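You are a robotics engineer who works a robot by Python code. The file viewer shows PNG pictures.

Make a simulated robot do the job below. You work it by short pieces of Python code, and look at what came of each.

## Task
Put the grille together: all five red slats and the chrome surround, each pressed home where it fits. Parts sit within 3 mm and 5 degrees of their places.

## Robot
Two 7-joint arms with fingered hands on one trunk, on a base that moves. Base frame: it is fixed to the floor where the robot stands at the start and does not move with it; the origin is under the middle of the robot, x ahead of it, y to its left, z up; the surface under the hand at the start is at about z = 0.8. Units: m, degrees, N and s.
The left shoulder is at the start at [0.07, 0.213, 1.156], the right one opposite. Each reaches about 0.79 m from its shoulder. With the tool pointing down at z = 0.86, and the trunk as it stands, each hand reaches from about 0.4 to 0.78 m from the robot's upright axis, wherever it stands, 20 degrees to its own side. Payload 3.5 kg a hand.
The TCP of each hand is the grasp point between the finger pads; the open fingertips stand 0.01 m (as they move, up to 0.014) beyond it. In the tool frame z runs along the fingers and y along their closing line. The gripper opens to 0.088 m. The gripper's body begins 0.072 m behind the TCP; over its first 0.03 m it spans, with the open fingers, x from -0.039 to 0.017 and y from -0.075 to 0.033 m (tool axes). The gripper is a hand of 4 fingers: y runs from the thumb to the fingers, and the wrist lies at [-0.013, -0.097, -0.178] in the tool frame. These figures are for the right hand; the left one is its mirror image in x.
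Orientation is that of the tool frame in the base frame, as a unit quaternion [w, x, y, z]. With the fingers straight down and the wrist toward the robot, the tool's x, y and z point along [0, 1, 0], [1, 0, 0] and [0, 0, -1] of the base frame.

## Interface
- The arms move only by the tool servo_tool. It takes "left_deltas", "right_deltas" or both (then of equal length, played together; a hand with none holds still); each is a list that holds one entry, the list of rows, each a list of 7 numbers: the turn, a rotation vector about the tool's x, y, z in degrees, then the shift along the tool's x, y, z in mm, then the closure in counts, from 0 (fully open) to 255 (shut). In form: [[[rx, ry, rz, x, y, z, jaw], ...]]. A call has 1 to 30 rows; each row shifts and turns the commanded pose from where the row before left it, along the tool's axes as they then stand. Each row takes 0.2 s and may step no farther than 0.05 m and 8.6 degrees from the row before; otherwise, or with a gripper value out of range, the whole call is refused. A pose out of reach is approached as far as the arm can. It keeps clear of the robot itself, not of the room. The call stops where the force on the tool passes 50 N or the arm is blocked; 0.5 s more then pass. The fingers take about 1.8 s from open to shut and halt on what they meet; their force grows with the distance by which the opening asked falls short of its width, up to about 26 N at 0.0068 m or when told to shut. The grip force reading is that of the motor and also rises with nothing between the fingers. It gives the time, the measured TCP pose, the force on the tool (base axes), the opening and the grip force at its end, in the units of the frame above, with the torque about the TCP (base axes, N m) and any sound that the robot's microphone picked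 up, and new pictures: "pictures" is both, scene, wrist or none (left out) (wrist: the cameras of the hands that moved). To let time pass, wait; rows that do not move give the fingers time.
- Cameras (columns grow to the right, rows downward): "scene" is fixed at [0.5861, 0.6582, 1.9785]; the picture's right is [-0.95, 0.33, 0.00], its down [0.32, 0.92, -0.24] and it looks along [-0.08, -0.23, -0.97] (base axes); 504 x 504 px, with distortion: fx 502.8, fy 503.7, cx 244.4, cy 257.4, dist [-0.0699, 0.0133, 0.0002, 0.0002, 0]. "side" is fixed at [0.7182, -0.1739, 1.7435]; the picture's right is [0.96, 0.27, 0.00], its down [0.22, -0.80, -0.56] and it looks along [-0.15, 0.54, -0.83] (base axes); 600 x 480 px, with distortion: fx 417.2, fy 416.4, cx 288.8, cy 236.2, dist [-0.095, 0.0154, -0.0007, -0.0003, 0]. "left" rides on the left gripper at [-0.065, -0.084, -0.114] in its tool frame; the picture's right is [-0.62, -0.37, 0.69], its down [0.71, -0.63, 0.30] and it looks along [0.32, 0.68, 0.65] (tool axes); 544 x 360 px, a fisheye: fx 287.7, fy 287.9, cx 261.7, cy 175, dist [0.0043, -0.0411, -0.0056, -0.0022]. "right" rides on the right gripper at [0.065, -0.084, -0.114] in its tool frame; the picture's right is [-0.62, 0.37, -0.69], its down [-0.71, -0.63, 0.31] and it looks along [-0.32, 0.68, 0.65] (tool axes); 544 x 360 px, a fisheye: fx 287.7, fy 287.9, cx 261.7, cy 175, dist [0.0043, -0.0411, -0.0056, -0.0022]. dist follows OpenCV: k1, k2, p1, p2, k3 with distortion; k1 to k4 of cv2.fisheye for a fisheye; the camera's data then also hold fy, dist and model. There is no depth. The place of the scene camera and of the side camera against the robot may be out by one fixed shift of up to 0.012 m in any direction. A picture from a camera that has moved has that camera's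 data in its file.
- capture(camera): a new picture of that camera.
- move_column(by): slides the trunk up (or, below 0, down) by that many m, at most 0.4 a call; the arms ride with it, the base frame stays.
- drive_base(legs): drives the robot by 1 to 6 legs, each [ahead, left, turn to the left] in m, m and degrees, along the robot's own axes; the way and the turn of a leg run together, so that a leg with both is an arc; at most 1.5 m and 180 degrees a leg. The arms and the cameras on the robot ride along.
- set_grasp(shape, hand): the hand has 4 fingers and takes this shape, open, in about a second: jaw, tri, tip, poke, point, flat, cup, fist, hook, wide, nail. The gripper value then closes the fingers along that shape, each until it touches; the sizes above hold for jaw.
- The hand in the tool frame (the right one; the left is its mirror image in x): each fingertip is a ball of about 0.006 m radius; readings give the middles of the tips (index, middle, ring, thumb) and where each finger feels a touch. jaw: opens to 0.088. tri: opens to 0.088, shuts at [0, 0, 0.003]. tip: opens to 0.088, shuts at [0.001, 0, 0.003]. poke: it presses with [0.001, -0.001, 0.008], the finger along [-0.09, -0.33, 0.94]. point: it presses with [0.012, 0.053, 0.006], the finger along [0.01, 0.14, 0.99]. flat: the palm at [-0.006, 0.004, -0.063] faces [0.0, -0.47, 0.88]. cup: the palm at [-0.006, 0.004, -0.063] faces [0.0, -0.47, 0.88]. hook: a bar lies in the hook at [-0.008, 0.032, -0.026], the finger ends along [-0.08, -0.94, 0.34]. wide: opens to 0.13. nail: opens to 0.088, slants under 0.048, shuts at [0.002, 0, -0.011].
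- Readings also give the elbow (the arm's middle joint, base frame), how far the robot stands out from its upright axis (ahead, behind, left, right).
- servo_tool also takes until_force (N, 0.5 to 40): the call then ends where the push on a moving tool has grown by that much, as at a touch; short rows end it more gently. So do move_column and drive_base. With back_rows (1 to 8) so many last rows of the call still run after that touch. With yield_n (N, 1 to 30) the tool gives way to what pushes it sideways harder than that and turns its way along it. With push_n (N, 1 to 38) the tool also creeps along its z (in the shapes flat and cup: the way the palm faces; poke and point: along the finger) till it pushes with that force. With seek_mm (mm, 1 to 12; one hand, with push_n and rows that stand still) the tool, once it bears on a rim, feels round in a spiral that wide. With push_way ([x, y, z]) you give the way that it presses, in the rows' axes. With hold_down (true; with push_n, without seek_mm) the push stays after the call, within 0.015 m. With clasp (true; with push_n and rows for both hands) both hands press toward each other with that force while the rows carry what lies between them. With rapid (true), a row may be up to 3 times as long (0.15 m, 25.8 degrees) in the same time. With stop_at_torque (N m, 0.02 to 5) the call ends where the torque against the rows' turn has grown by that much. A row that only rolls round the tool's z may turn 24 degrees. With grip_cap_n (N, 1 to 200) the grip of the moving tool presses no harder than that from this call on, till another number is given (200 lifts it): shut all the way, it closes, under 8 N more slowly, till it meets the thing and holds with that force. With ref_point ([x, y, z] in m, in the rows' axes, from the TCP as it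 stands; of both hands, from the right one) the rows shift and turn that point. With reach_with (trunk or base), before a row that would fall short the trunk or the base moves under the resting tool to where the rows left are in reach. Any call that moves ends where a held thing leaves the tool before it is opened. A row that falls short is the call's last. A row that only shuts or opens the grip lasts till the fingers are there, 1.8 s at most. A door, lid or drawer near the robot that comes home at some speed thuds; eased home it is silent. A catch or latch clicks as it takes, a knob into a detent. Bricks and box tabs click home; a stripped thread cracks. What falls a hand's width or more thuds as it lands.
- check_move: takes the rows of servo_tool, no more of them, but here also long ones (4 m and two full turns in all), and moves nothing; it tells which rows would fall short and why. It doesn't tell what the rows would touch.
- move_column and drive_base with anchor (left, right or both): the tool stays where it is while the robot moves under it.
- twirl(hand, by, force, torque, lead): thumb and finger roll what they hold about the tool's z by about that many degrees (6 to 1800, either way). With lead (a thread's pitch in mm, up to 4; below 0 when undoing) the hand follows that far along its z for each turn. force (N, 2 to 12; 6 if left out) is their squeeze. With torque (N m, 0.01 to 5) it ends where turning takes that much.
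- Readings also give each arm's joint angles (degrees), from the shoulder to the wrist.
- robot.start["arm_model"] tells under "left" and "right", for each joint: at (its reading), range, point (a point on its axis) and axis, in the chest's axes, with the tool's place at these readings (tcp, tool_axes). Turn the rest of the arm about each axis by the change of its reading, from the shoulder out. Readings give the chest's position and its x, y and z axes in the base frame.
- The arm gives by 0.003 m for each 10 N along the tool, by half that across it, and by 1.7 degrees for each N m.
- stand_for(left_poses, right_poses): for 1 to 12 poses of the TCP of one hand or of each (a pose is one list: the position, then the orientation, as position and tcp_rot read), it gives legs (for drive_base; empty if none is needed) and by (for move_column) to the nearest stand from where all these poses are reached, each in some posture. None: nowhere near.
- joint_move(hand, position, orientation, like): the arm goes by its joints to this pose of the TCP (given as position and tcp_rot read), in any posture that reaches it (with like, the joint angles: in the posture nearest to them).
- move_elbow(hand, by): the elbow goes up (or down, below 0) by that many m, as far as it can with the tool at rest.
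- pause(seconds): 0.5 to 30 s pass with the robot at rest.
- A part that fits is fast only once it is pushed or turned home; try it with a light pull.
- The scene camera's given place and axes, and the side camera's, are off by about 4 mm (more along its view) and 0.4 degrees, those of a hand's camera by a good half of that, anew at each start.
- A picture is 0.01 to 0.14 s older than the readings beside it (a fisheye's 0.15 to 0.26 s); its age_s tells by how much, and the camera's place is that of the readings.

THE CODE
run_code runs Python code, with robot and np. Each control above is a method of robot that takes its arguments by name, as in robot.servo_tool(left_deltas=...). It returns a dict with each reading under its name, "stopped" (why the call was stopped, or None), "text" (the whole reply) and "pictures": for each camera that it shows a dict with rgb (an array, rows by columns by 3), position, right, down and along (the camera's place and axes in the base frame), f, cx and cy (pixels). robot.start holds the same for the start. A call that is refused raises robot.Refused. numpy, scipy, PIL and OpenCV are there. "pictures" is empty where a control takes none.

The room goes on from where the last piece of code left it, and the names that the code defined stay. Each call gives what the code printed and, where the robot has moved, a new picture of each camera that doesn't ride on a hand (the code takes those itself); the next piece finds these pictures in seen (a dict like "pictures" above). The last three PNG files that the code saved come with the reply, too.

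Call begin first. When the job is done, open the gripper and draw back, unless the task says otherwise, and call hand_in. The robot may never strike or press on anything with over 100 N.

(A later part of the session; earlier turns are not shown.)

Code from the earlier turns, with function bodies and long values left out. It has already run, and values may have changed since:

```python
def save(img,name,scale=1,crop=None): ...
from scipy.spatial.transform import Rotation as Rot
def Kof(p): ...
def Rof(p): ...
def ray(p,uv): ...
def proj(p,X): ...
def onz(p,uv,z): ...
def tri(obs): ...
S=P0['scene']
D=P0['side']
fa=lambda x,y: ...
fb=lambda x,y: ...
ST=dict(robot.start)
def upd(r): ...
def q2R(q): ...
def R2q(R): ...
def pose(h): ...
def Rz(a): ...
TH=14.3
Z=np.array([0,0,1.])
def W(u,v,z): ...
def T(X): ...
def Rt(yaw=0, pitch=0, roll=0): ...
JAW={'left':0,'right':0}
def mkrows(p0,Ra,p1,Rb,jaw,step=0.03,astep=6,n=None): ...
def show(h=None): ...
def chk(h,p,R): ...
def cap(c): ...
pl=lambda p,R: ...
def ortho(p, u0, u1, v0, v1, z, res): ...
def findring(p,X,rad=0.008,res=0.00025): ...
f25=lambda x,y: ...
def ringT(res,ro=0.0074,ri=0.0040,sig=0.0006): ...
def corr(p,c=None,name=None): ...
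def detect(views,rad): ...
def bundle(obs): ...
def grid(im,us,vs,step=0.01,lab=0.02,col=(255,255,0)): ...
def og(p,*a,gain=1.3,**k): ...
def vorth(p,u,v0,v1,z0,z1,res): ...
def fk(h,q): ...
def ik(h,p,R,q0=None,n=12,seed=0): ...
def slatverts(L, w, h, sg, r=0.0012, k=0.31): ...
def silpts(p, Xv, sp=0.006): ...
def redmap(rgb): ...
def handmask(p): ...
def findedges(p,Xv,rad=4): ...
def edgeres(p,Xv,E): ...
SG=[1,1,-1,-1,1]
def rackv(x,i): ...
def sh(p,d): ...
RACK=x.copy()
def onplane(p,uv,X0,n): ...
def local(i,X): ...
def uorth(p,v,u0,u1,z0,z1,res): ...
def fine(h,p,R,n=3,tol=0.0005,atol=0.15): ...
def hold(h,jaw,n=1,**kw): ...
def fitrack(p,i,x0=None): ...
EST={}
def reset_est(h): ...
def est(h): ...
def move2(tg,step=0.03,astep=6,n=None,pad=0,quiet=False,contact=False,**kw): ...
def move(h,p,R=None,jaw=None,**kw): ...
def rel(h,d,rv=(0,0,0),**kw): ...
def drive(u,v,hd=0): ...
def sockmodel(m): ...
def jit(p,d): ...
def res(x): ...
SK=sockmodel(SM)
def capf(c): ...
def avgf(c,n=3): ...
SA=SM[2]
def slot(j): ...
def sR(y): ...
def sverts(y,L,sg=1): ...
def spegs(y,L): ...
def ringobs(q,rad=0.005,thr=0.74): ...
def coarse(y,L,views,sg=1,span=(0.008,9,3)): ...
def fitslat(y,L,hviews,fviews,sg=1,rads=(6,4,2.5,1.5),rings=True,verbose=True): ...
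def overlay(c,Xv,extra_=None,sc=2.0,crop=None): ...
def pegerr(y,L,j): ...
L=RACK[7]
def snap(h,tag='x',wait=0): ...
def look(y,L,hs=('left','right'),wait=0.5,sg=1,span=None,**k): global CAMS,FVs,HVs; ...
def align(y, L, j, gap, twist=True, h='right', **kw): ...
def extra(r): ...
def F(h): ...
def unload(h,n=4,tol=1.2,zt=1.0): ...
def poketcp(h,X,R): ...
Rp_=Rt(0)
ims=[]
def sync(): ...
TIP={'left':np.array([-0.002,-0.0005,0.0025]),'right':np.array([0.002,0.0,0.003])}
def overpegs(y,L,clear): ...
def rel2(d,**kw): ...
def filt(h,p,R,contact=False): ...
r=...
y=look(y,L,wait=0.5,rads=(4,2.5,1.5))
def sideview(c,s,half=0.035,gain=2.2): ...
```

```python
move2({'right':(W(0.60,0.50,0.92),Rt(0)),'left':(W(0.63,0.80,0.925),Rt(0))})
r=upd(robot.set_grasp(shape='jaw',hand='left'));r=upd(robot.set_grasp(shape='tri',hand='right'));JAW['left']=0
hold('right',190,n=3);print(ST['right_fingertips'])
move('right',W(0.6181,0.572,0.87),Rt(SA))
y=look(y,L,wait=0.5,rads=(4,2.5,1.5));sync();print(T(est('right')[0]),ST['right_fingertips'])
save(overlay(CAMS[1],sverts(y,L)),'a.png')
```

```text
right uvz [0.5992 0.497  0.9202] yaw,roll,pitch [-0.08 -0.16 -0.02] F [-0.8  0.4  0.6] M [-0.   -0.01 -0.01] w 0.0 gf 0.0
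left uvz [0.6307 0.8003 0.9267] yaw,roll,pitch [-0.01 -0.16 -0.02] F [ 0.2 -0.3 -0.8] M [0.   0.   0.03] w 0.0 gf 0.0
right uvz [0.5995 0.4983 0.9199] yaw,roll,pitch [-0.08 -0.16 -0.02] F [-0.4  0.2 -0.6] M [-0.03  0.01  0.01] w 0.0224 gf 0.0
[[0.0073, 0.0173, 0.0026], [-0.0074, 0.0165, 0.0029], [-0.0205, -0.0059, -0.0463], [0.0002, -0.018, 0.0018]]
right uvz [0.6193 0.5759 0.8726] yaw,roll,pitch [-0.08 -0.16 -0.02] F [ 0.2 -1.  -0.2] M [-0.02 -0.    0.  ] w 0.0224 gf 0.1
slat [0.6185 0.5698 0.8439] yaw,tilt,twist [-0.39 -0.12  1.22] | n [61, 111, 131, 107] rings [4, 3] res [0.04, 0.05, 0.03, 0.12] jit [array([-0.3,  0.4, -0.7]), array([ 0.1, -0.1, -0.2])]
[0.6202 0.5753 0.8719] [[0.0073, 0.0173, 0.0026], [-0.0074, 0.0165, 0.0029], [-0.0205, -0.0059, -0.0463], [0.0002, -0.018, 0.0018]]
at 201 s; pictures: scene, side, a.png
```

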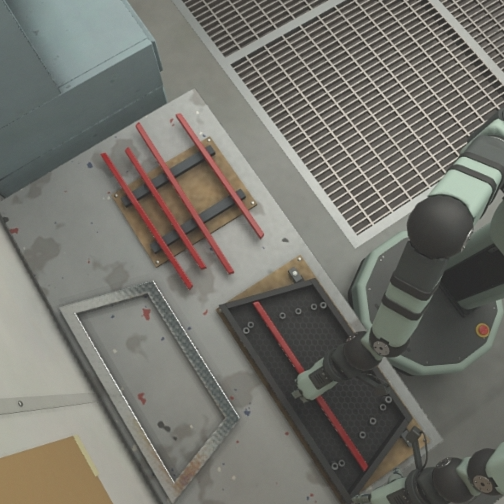

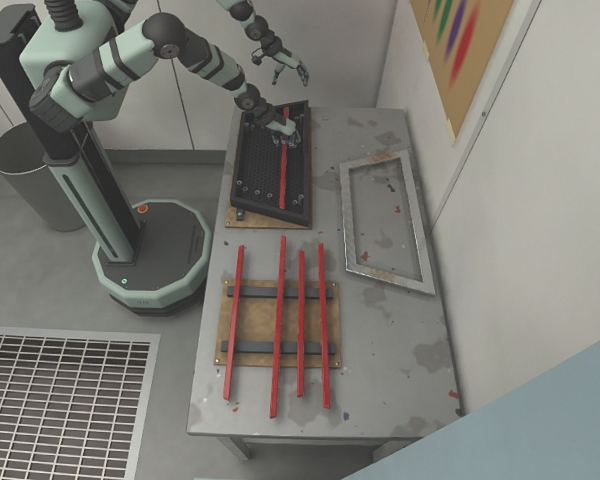

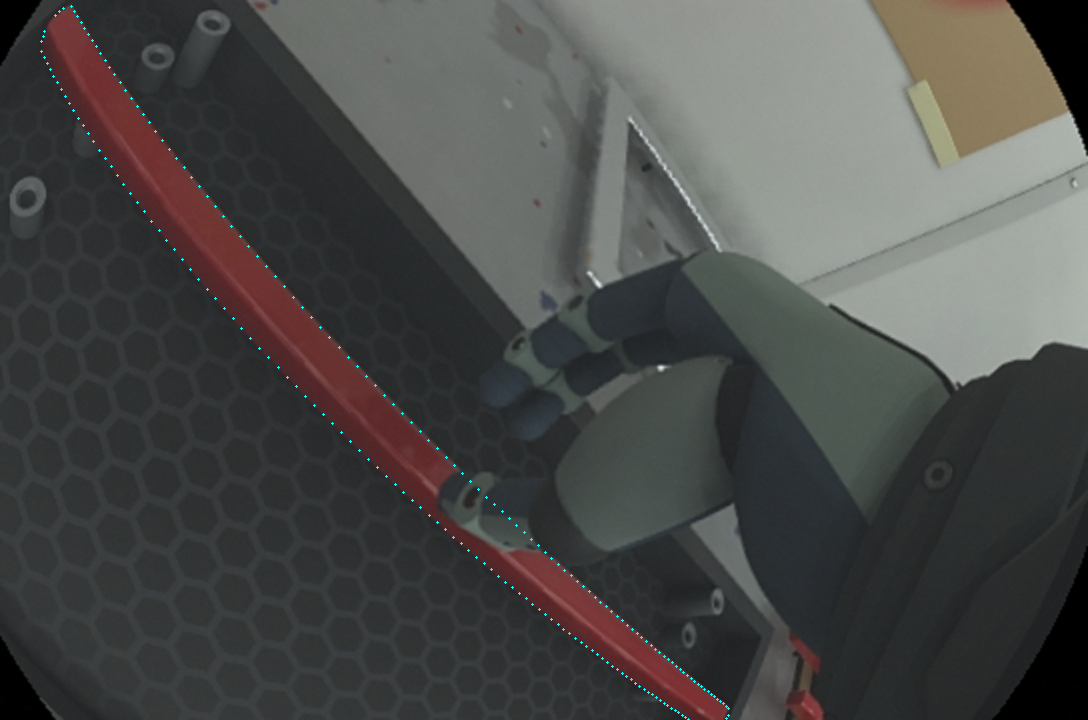

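```python
move('right',W(0.6188,0.570,0.8405),Rt(SA),step=0.008,until_force=5)
hold('right',255,n=3,grip_cap_n=18);print(ST['right_fingertips'])
def pulltest(y,L,lim=5):
    y=look(y,L,wait=0,rads=(2.5,1.5),verbose=False);z0=y[2];up=0
    for i in range(6):
        rel('right',(0,0,1),pad=3,contact=True,quiet=True);up+=1
        y=look(y,L,wait=0,rads=(2.5,1.5),verbose=False);f=T(ST['right_mean force']);print('pull',f.round(1),'rise mm',round((y[2]-z0)*1000,2),y[3:].round(2))
        if f[2]<-lim: break
    rel('right',(0,0,-up),pad=2,contact=True);return y
y=pulltest(y,L)
hold('right',190,n=3);rel('right',(0,0,70),step=0.012,until_force=6)
y=look(y,L,wait=0.5,rads=(2.5,1.5));pegerr(y,L,3)
```

```text
right uvz [0.6198 0.5686 0.8407] yaw,roll,pitch [-0.49 -0.23 -0.11] F [-0.6 -0.2 -0.3] M [-0.03  0.01 -0.02] w 0.0224 gf 0.2
right uvz [0.6194 0.5683 0.8404] yaw,roll,pitch [-0.49 -0.25  0.05] F [ 4.2 -1.3  0.2] M [-0.01 -0.05 -0.03] w 0.0077 gf 17.9
[[0.0087, 0.0092, 0.0041], [-0.0068, 0.0101, 0.0028], [-0.0212, -0.0052, -0.0544], [0.0004, -0.0107, 0.002]]
pull [ 3.2  0.5 -1.7] rise mm -0.13 [-0.37 -0.24  0.86]
pull [ 2.6  0.1 -2. ] rise mm -0.33 [-0.38 -0.17  0.77]
pull [ 3.4  1.1 -6.5] rise mm -0.18 [-0.38 -0.21  0.49]
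right uvz [0.6182 0.5683 0.8395] yaw,roll,pitch [-0.49 -0.18  0.14] F [ 1.8  1.  -0.1] M [-0.02 -0.    0.02] w 0.0079 gf 17.7
right uvz [0.6171 0.568  0.8389] yaw,roll,pitch [-0.49 -0.23 -0.11] F [ 0.4 -0.3  0.2] M [ 0.01 -0.    0.01] w 0.0236 gf 0.0
right uvz [0.616  0.5675 0.9096] yaw,roll,pitch [-0.49 -0.25  0.05] F [-0.3  0.9  0.3] M [ 0.01 -0.01  0.03] w 0.0236 gf 0.0
slat [0.6183 0.5699 0.8439] yaw,tilt,twist [-0.38 -0.08  0.88] | n [62, 126, 131, 103] rings [4, 5] res [0.04, 0.04, 0.04, 0.1] jit [array([ 0.2, -0.4,  0.1]), array([ 0.3, -0.4, -1.8])]
peg - socket (u,v,z mm): right [ -1.2   0.2 -10. ] left [ -0.6  -0.2 -10.4]
at 223 s; pictures: scene, side
```

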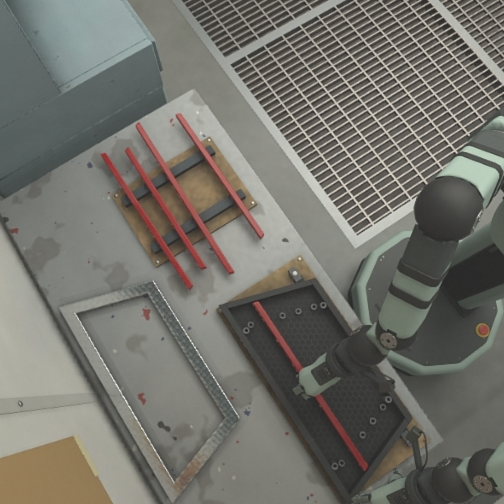

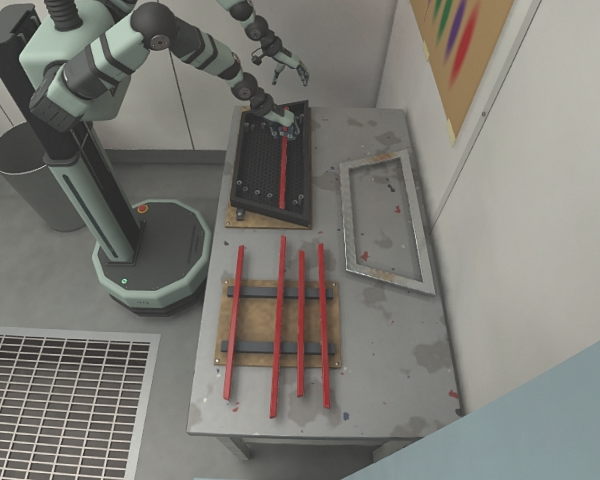

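```python
DONE={3:y.copy()}
move2({'right':(W(0.55,0.40,0.98),Rt(0)),'left':(W(0.52,0.86,1.0),Rt(0))})
drive(0.15,0.30)
move('right',W(0.62,0.044,0.95),Rt(-30))
def yawrows(h,deg,n):
    p,R=est(h);rv=R.T@Z*deg/n;return [[*map(float,rv),0,0,0,JAW[h]]]*n
print(robot.check_move(right_deltas=[yawrows('right',-151,20)+[[0,0,0,0,0,38,JAW['right']]]*3])['text']);print(ST['right_joint angles'])
```

```text
right uvz [0.5486 0.398  0.9798] yaw,roll,pitch [ 0.08 -0.11  0.23] F [ 0.9  0.6 -0.4] M [ 0.04 -0.01  0.01] w 0.0236 gf 0.1
left uvz [0.5176 0.8569 1.0007] yaw,roll,pitch [-0.08 -0.16 -0.02] F [ 0.1 -0.8 -1.1] M [-0.01 -0.01  0.03] w 0.0814 gf 0.1
base [0.1471 0.2961] 0.8999999999999986
left uvz [0.6282 0.5361 1.0002] yaw,roll,pitch [ 0.08 -0.07 -0.09] F [-0.3 -0.7  0.3] M [-0.01  0.01  0.01] w 0.0814 gf 0.0
right uvz [0.6596 0.0774 0.9797] yaw,roll,pitch [ 0.08 -0.11  0.23] F [0.  0.9 0.1] M [-0.01 -0.02  0.  ] w 0.0236 gf 0.0
right uvz [0.619  0.0441 0.9493] yaw,roll,pitch [-29.99   0.16  -0.02] F [0.1 0.2 0.3] M [ 0.03 -0.02 -0.01] w 0.0236 gf 0.0
every row is in reach
right fingertips at the last pose, as now bent (base frame): [[0.575, 0.185, 0.833], [0.57, 0.199, 0.833], [0.591, 0.217, 0.883], [0.607, 0.2, 0.834]]
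[146.3, 10.5, 13.6, 128.3, 35.3, 13.2, 29.6]
at 233 s; pictures: scene, side
```

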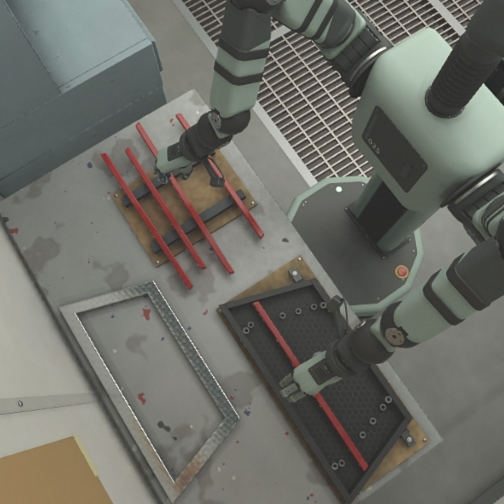

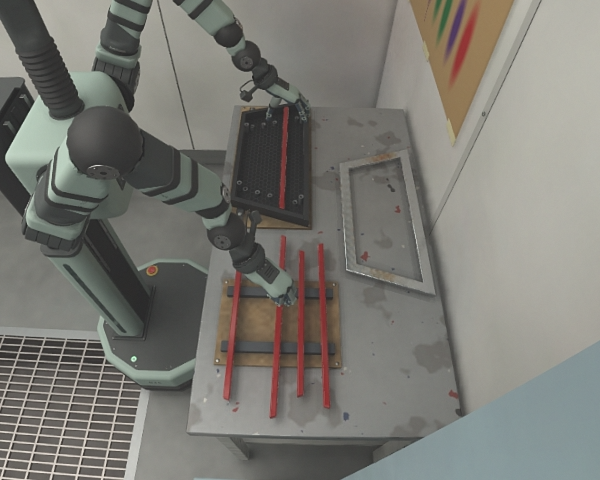

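```python
print(ST['left_fingertips'])
hold('right',178,n=1)
move('right',W(0.6187,0.0435,0.95),Rt(-110),quiet=True)
move('right',W(0.6187,0.0435,0.94),Rt(-181.4));print(ST['right_joint angles'])
move('right',W(0.6187,0.0435,0.868),Rt(-181.4),step=0.015,until_force=6);print(ST['right_joint angles'])
L=RACK[11];y=np.r_[RACK[8:10],RACK[20],RACK[10],0,0]
y=look(y,L,hs=('right',),sg=-1,rings=False,rads=(4,2.5,1.5));sync();print(T(est('right')[0]))
save(overlay(CAMS[0],sverts(y,L,-1)),'a.png')
```

```text
[[-0.0043, 0.0502, 0.0018], [0.0091, 0.0502, 0.0037], [0.023, 0.0505, 0.0004], [0.0006, -0.0499, 0.001]]
right uvz [0.6192 0.0441 0.9493] yaw,roll,pitch [-29.99   0.09   0.07] F [ 1.2 -0.2  0.2] M [ 0.   -0.02 -0.02] w 0.0266 gf 0.1
right uvz [0.6192 0.0438 0.9401] yaw,roll,pitch [178.61  -0.27   0.21] F [-0.   0.6  0.2] M [ 0.03  0.02 -0.02] w 0.027 gf 0.1
[115.9, 0.7, 9.2, 64.4, 69.5, -86.3, 119.9]
right uvz [0.6182 0.0439 0.8693] yaw,roll,pitch [178.61   0.02  -0.16] F [ 0.1  0.7 -0.2] M [-0.    0.02 -0.02] w 0.027 gf 0.1
[106.1, 5.3, 18.2, 60.6, 68.3, -74.9, 125.5]
slat [0.6191 0.044  0.8411] yaw,tilt,twist [-1.46  0.42  1.61] | n [45, 95, 104] rings [0] res [0.04, 0.06, 0.08] jit [array([-0.9,  0. ,  0.5])]
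[0.6174 0.0442 0.87  ]
at 246 s; pictures: scene, side, a.png
```

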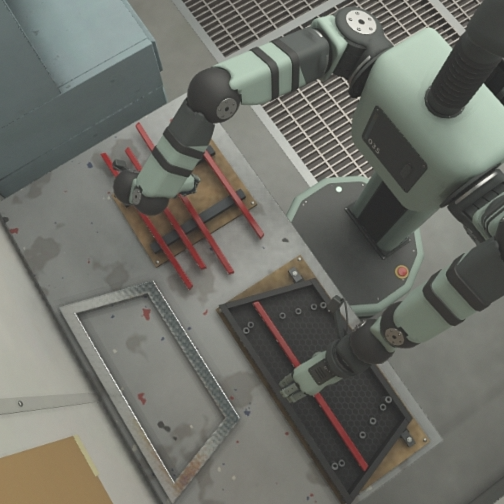

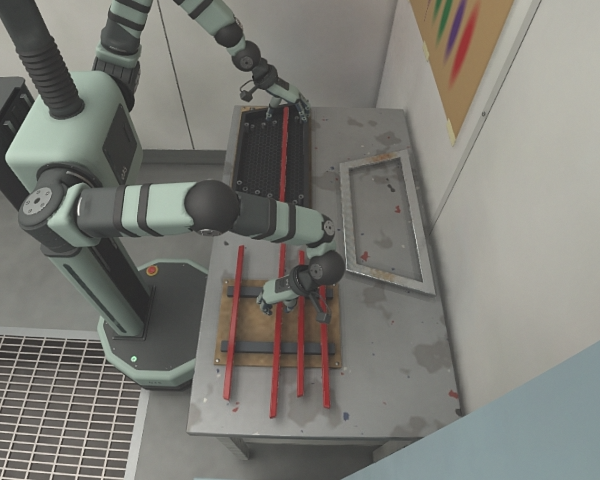

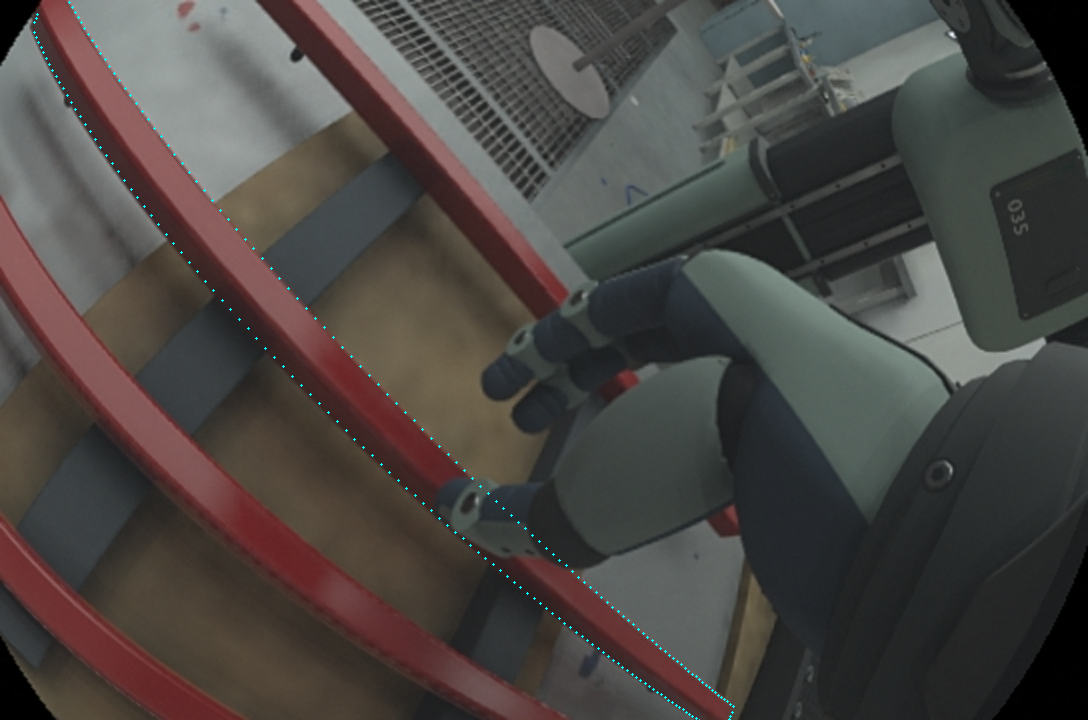

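```python
move('right',W(0.6187,0.0437,0.8372),Rt(-181.45),step=0.008,until_force=5)
hold('right',255,n=3,grip_cap_n=18);print(ST['right_fingertips'])
rel('right',(0,0,25),step=0.005,until_force=8)
y=look(y+[0,0,0.024,0,0,0],L,hs=('right',),sg=-1,rings=False,span=(0.002,6,2))
rel('right',(0,0,65),step=0.015)
for i in range(3): y=look(y+[0,0,0.065*(i==0),0,0,0],L,hs=('right',),sg=-1,rings=False,wait=1.5,span=(0,2,1))
save(overlay(CAMS[0],sverts(y,L,-1)),'a.png')
```

```text
right uvz [0.6215 0.0436 0.8345] yaw,roll,pitch [178.61   0.18  -0.14] F [ 0.6 -0.1  0.3] M [ 0.01 -0.    0.  ] w 0.027 gf 0.0
right uvz [0.6218 0.0437 0.8347] yaw,roll,pitch [178.61   0.2   -0.3 ] F [ 0.2 -0.5 -0.1] M [-0.02  0.01  0.03] w 0.0101 gf 17.7
[[0.008, 0.0098, 0.0034], [-0.0076, 0.0094, 0.0029], [-0.0211, -0.0052, -0.0521], [0.0003, -0.0108, 0.0019]]
right uvz [0.6202 0.0431 0.861 ] yaw,roll,pitch [178.61   0.04  -0.32] F [-0.5 -0.2 -0.2] M [ 0.02  0.01 -0.02] w 0.0101 gf 18.3
slat [0.6201 0.0439 0.8671] yaw,tilt,twist [-0.96  1.12 -0.21] | n [41, 91, 89] rings [0] res [0.14, 0.05, 0.09] jit [array([-0.6,  0. ,  0.5])]
right uvz [0.6204 0.0453 0.9239] yaw,roll,pitch [178.61   0.04  -0.32] F [-0.6  1.2 -1.5] M [-0.02  0.04  0.04] w 0.0096 gf 17.7
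slat [0.6205 0.044  0.9335] yaw,tilt,twist [ 0.84  0.12 -0.59] | n [53, 90, 80] rings [0] res [0.13, 0.05, 0.06] jit [array([-2.8,  9.2, -1.4])]
slat [0.6208 0.0437 0.9334] yaw,tilt,twist [-1.57  0.99  0.36] | n [36, 88, 79] rings [0] res [0.06, 0.07, 0.09] jit [array([-0.8,  0. ,  0.7])]
slat [0.6208 0.0441 0.9324] yaw,tilt,twist [-0.4   0.02  0.84] | n [44, 90, 80] rings [0] res [0.06, 0.06, 0.08] jit [array([0.4, 0.5, 1.4])]
at 265 s; pictures: scene, side, a.png
```

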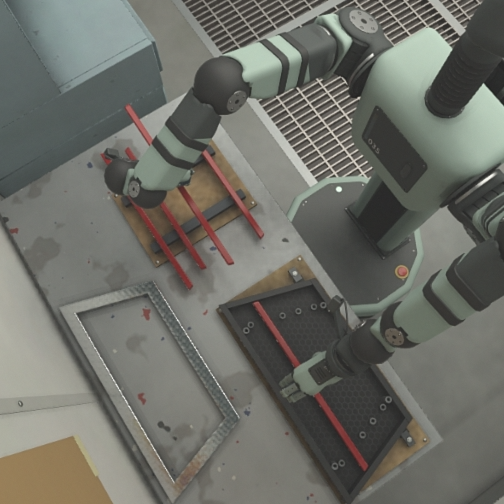

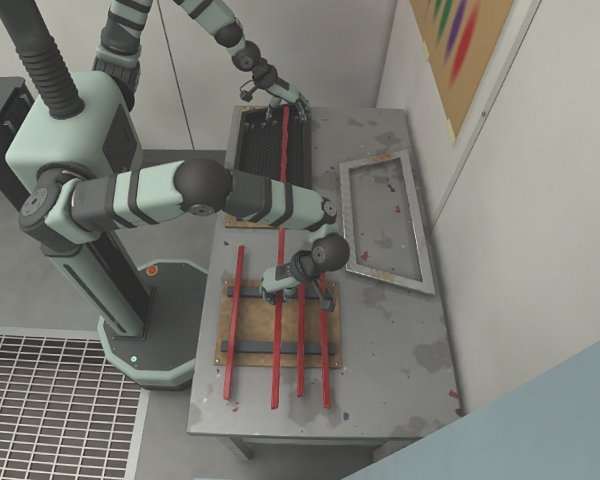

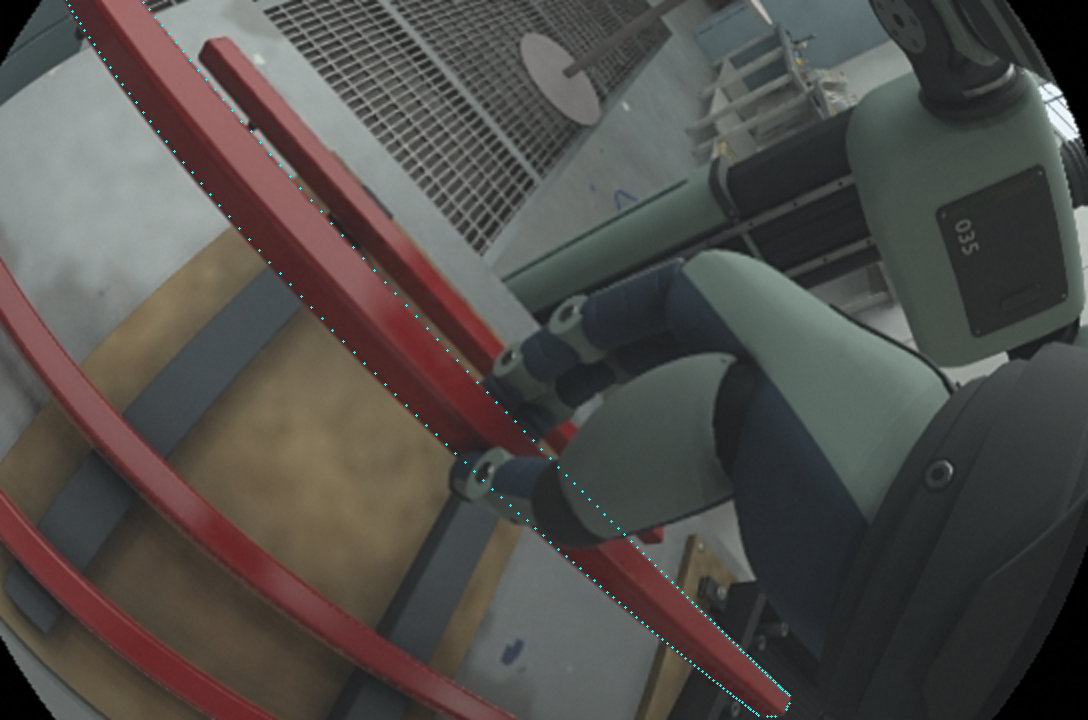

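```python
move('right',W(0.62,0.06,0.94),Rt(-120),astep=4,until_force=10)
move('right',W(0.63,0.06,0.94),Rt(-60),astep=4,until_force=10)
move('right',W(0.66,0.06,0.94),Rt(0),astep=4,until_force=10)
y=np.r_[T(est('right')[0])+[0,0,0.005],0,0,0]
y=look(y,L,hs=('right',),rings=False,wait=1,span=(0.004,6,3))
def watch(y,L,n=8,dt=0.5):
    out=[]
    for i in range(n):
        upd(robot.pause(seconds=dt));p=capf('scene');q=capf('side')
        y=coarse(y,L,[corr(p),corr(q)],1,(0,2,0));y,_=fitslat(y,L,[],[p,q],1,rads=(2.5,1.5),verbose=False);out.append(y[3])
    print(np.round(out,2));return y
y=watch(y,L)
```

```text
right uvz [0.6214 0.0605 0.9402] yaw,roll,pitch [-119.93   -0.31    0.27] F [-0.7 -0.6 -0.4] M [-0.01  0.   -0.01] w 0.0083 gf 17.5
right uvz [0.6313 0.06   0.9423] yaw,roll,pitch [-60.14  -0.3    0.13] F [ 0.9 -0.  -0.4] M [-0.01  0.02  0.03] w 0.0093 gf 18.0
right uvz [0.6601 0.0596 0.9375] yaw,roll,pitch [ 0.24  0.02 -0.16] F [-0.8 -0.4 -0.5] M [0. 0. 0.] w 0.0093 gf 18.2
slat [0.6589 0.0615 0.9441] yaw,tilt,twist [0.62 0.24 4.07] | n [93, 94, 80] rings [0] res [0.07, 0.09, 0.08] jit [array([ 2.2, -0.2, -3.9])]
[ 1.55  1.55 -0.47 -0.47  0.31  0.31  0.31  0.31]
at 290 s; pictures: scene, side
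```

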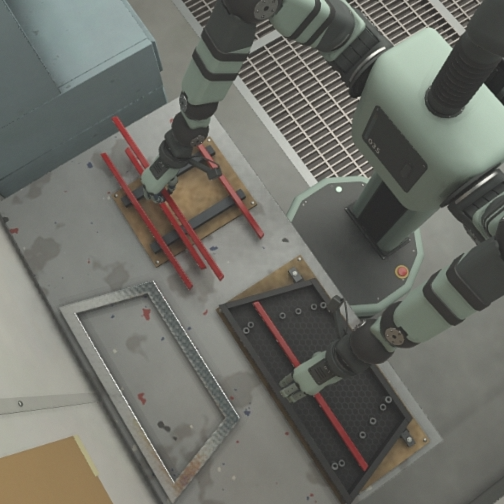

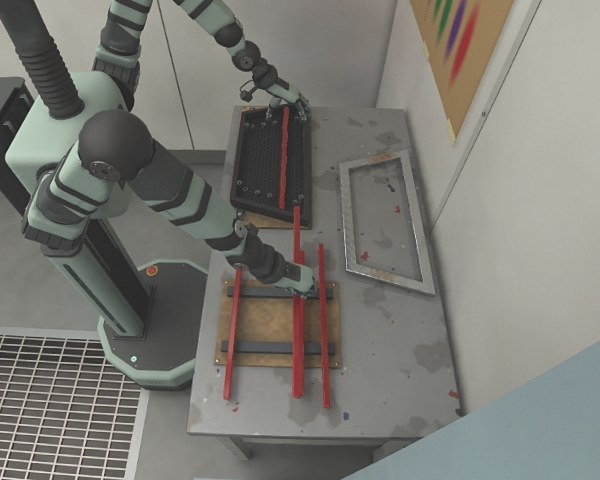

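```python
move('right',W(0.592,0.044,0.90),Rt(0),quiet=True)
move('right',W(0.592,0.044,0.841),Rt(0),step=0.01,until_force=4)
y=look(np.r_[T(est('right')[0])+[0,0,0.005],0,0,0],L,hs=('right',),rings=False,wait=1,span=(0.004,4,2))
for capn in (200,8,5):
    hold('right',255,n=2,grip_cap_n=capn);y=watch(y,L,n=12)
print(y,ST['right_fingertips'])
```

```text
right uvz [0.5925 0.0441 0.8412] yaw,roll,pitch [ 0.24 -0.07 -0.09] F [-0.3  0.6 -0.1] M [0.   0.01 0.02] w 0.0091 gf 18.2
slat [0.5908 0.048  0.8462] yaw,tilt,twist [ 0.48 -0.4   3.49] | n [92, 115, 123] rings [0] res [0.04, 0.05, 0.09] jit [array([-0.6, -0. , -1.6])]
right uvz [0.5922 0.0445 0.8413] yaw,roll,pitch [ 0.24  0.02 -0.16] F [ 0.4  0.4 -0.7] M [-0.   -0.04  0.04] w 0.0072 gf 26.1
[-5.54 -5.12 -2.44 -2.41 -2.41 -2.41  3.94  0.97  5.84  3.74  5.36  0.81]
right uvz [0.5922 0.0444 0.8413] yaw,roll,pitch [ 0.24  0.02 -0.16] F [-0.6  0.1 -0.5] M [-0.02 -0.01  0.02] w 0.0076 gf 9.3
[-3.88 -1.48 -1.26 -1.26  0.72  0.73 -0.27 -0.24 -0.23 -0.24 -0.24 -0.24]
right uvz [0.5922 0.0444 0.8413] yaw,roll,pitch [ 0.24  0.02 -0.16] F [ 0.2 -0.  -0.8] M [-0.    0.02  0.02] w 0.0087 gf 5.1
[ 1.04  1.03  1.03  1.03  1.03  1.04 -0.04 -0.03 -0.03  1.58  2.49  0.21]
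[ 0.5901  0.0479  0.8449  0.2135 -0.4291  3.8269] [[0.0068, 0.0108, 0.0035], [-0.0068, 0.0106, 0.005], [-0.0211, -0.0042, -0.0542], [0.0011, -0.0135, 0.0022]]
at 340 s; pictures: scene, side
```

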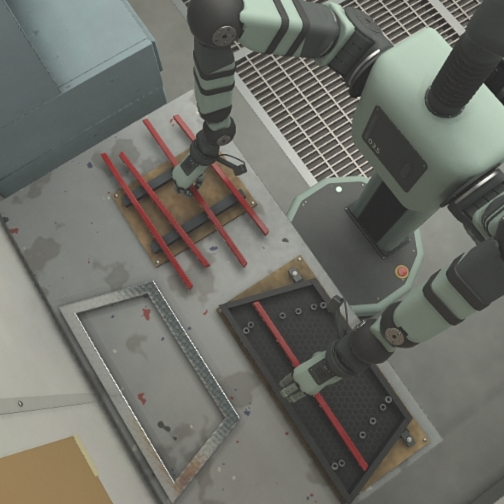

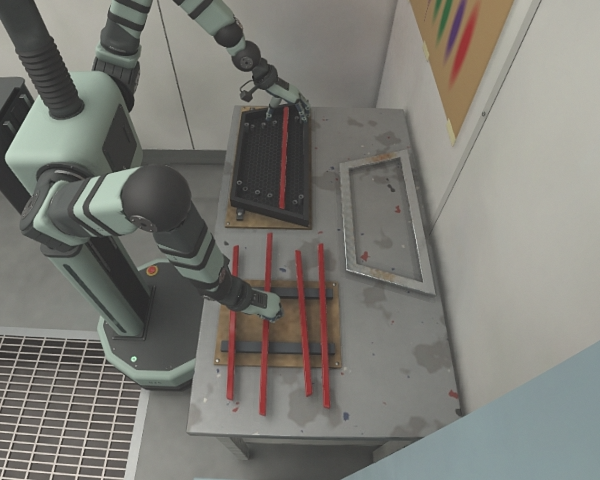

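```python
rel('right',(0,0,-5.5),step=0.002,contact=True,pad=2)
hold('right',178,n=3)
reset_est('right');rel('right',(0,0,110),step=0.015,until_force=6)
move('right',W(0.60,-0.12,0.98),Rt(0),quiet=True)
def rackfit(y,L,sg=1,span=(0.012,8,0),hs=()):
    fv=[avgf('scene',2),avgf('side',2)];hv_=[snap(h) for h in hs]
    y=coarse(y,L,[corr(p) for p in fv],sg,span);y,c=fitslat(y,L,hv_,fv,sg,rings=False,rads=(4,2.5,2.5,1.5));return y,c
LEN=[RACK[4*i+3] for i in range(5)];SG[2]=1
YR={}
for i,u0 in ((0,0.515),(2,0.590),(3,0.672),(4,0.722)):
    YR[i],c=rackfit(np.array([u0,0.045,0.8405,0,0,0]),LEN[i],SG[i],span=(0.012,6 if i!=4 else 1,0))
im=og(c[0],0.47,0.77,-0.21,0.30,0.8405,0.0004);save(im,'a.png')
```

```text
right uvz [0.5905 0.0444 0.8359] yaw,roll,pitch [ 0.24  0.02 -0.16] F [-0.4  0.1 -0.7] M [ 0.03 -0.02 -0.01] w 0.0074 gf 5.3
right uvz [0.5906 0.0444 0.8361] yaw,roll,pitch [ 0.24  0.02 -0.16] F [ 0.4 -0.  -0.1] M [0. 0. 0.] w 0.0269 gf 0.1
right uvz [0.5921 0.0476 0.9454] yaw,roll,pitch [ 0.24  0.02 -0.16] F [0.  0.2 0.5] M [ 0.03  0.02 -0.01] w 0.0263 gf 0.0
slat [0.5121 0.0444 0.839 ] yaw,tilt,twist [2.84 0.12 5.25] | n [110, 88] rings [] res [0.06, 0.1] jit []
slat [0.5887 0.0484 0.8393] yaw,tilt,twist [0.9  0.2  1.25] | n [130, 119] rings [] res [0.04, 0.07] jit []
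slat [0.675  0.0447 0.8393] yaw,tilt,twist [4.16 0.08 1.21] | n [112, 113] rings [] res [0.06, 0.08] jit []
slat [0.7226 0.0437 0.838 ] yaw,tilt,twist [ 0.55 -0.06 -0.87] | n [143, 140] rings [] res [0.05, 0.09] jit []
at 356 s; pictures: scene, side, a.png
```

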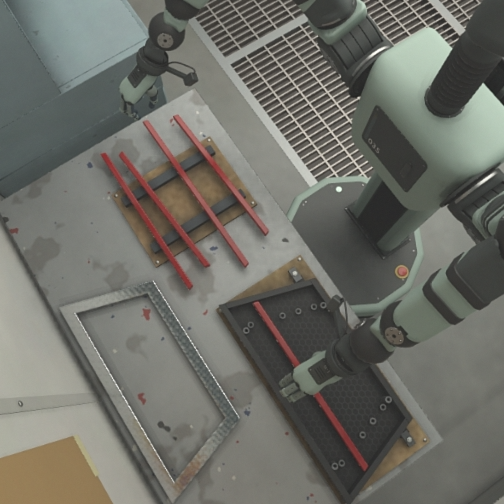

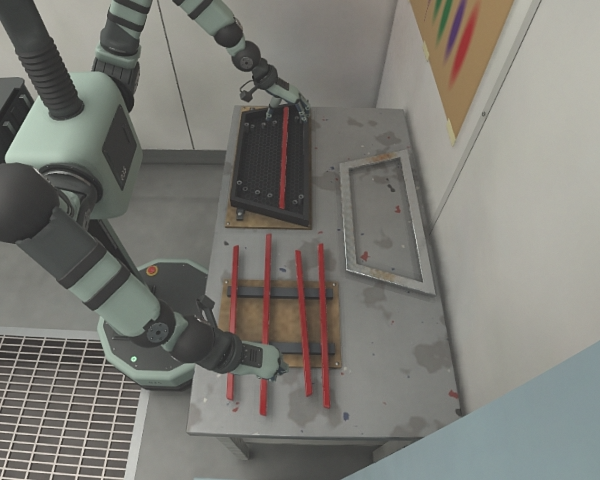

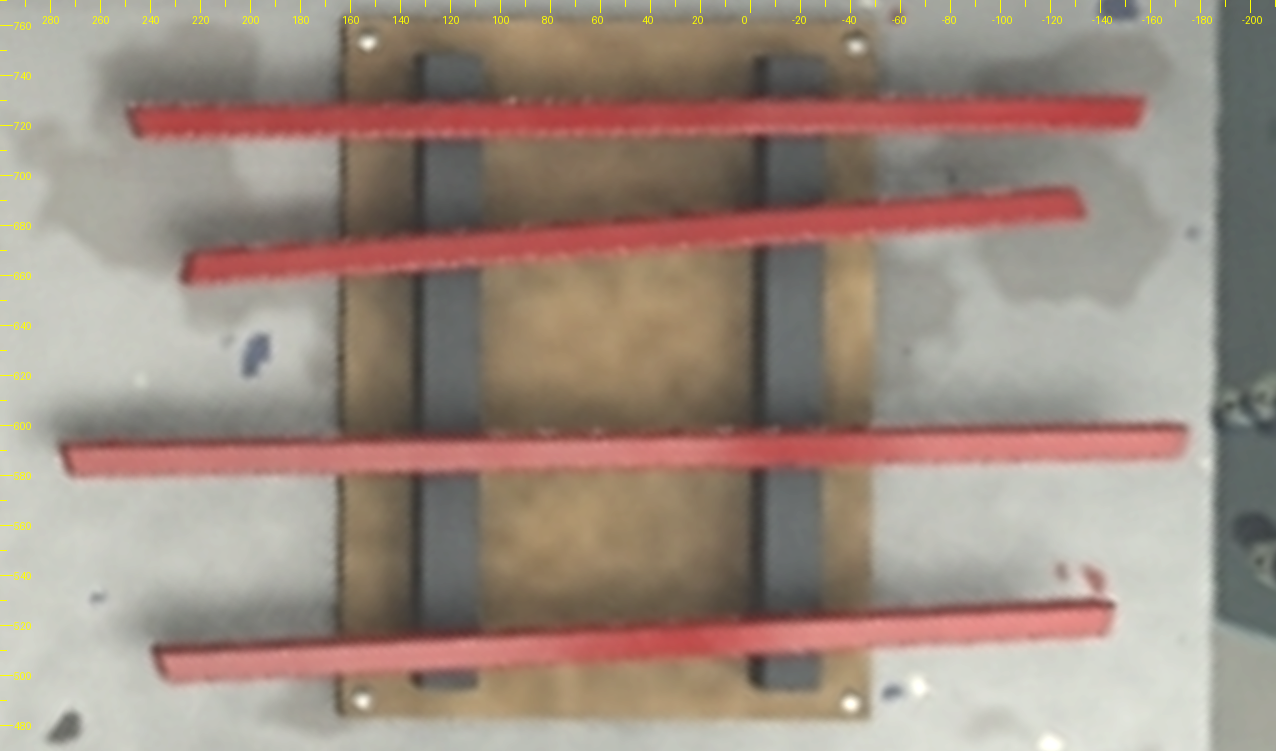

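```python
save(S['rgb'][0:220,0:260],'a.png',4)
cs,cd=corr(S),corr(D)
for z in (0,0.8,1.0,1.1,1.2,1.3,1.4):
    print(z,'scene',T(onz(cs,[(148,37),(100,63),(0,117),(160,60),(165,103)],z))[:,:2].round(3).tolist(),'side',T(onz(cd,[(345,477),(598,346)],z))[:,:2].round(3).tolist())
```

```text
0 scene [[0.266, -1.025], [0.517, -1.03], [1.021, -1.047], [0.283, -0.888], [0.377, -0.688]] side [[0.859, -0.245], [2.036, 0.259]]
0.8 scene [[0.453, -0.411], [0.602, -0.414], [0.901, -0.425], [0.463, -0.33], [0.519, -0.211]] side [[0.762, -0.29], [1.398, -0.018]]
1.0 scene [[0.499, -0.258], [0.623, -0.261], [0.871, -0.269], [0.508, -0.191], [0.554, -0.092]] side [[0.738, -0.302], [1.238, -0.088]]
1.1 scene [[0.523, -0.181], [0.633, -0.184], [0.856, -0.191], [0.53, -0.121], [0.572, -0.033]] side [[0.725, -0.308], [1.158, -0.122]]
1.2 scene [[0.546, -0.105], [0.644, -0.107], [0.841, -0.114], [0.553, -0.051], [0.59, 0.027]] side [[0.713, -0.313], [1.078, -0.157]]
1.3 scene [[0.569, -0.028], [0.655, -0.03], [0.826, -0.036], [0.575, 0.018], [0.607, 0.087]] side [[0.701, -0.319], [0.999, -0.192]]
1.4 scene [[0.593, 0.049], [0.665, 0.047], [0.811, 0.042], [0.598, 0.088], [0.625, 0.146]] side [[0.689, -0.325], [0.919, -0.226]]
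at 356 s; pictures: a.png
```

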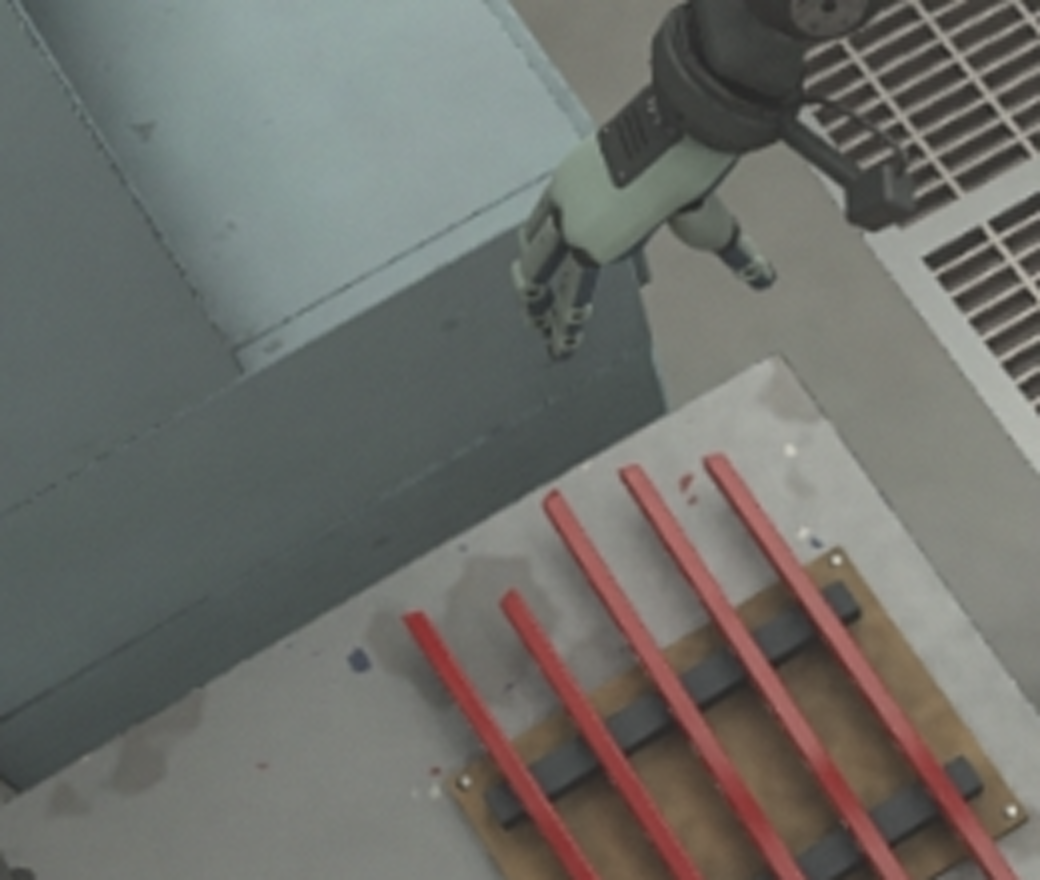

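```python
def carry(z=0.95,ah=0.52,hw=0.15):
    x,y_,a=ST['robot x, y, heading'];b=T([x,y_,0])
    move2({'right':(W(b[0]+ah,b[1]-hw,z),Rt(0)),'left':(W(b[0]+ah,b[1]+hw,z),Rt(0))},quiet=True)
carry()
r=upd(robot.set_grasp(shape='tri',hand='left'));hold('left',178,n=2)
drive(0.06,0.08);print(ST['left_elbow'],ST['right_elbow'],T(ST['right_elbow']))
def grips(y,hw,dz):
    R=Rt(y[3]);return {h:(W(*y[:3])+Rz(TH+y[3])@np.array([0,s*hw,dz]),R) for h,s in(('right',-1),('left',1))}
y=YR[2].copy();L=LEN[2];y[2]=0.8394;y[4:]=0
move2(grips(y,0.14,0.028),step=0.02,until_force=6)
upd(robot.pause(seconds=0.5));HVs=[snap('left'),snap('right')]
save(np.vstack([overlay(corr(c),sverts(y,L)) for c in HVs]),'a.png')
```

```text
left uvz [0.6683 0.4462 0.9517] yaw,roll,pitch [ 0.08 -0.07 -0.09] F [-0.2 -0.7 -0.2] M [-0.03 -0.01  0.03] w 0.0254 gf 0.1
base [0.0655 0.0853] 0.6999999999999993
left uvz [0.5838 0.2357 0.9523] yaw,roll,pitch [ 0.33  0.   -0.  ] F [-0.4 -0.3  0.1] M [ 0.02  0.03 -0.01] w 0.0254 gf 0.1
right uvz [ 0.5833 -0.064   0.9524] yaw,roll,pitch [-0.08  0.05  0.25] F [ 0.9 -1.   0.8] M [-0.05 -0.03  0.  ] w 0.0263 gf 0.1
[0.2476, 0.3361, 1.3763] [0.3373, -0.0073, 1.3835] [ 0.325  -0.0904  1.3835]
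right uvz [ 0.5909 -0.0914  0.8666] yaw,roll,pitch [ 0.97 -0.02  0.16] F [-0.1  0.2  0.2] M [0. 0. 0.] w 0.0263 gf 0.0
left uvz [0.5853 0.1891 0.8671] yaw,roll,pitch [ 0.81  0.   -0.  ] F [-0.5  0.2 -0.1] M [-0.   -0.02  0.04] w 0.0254 gf 0.0
at 371 s; pictures: scene, side, a.png
```

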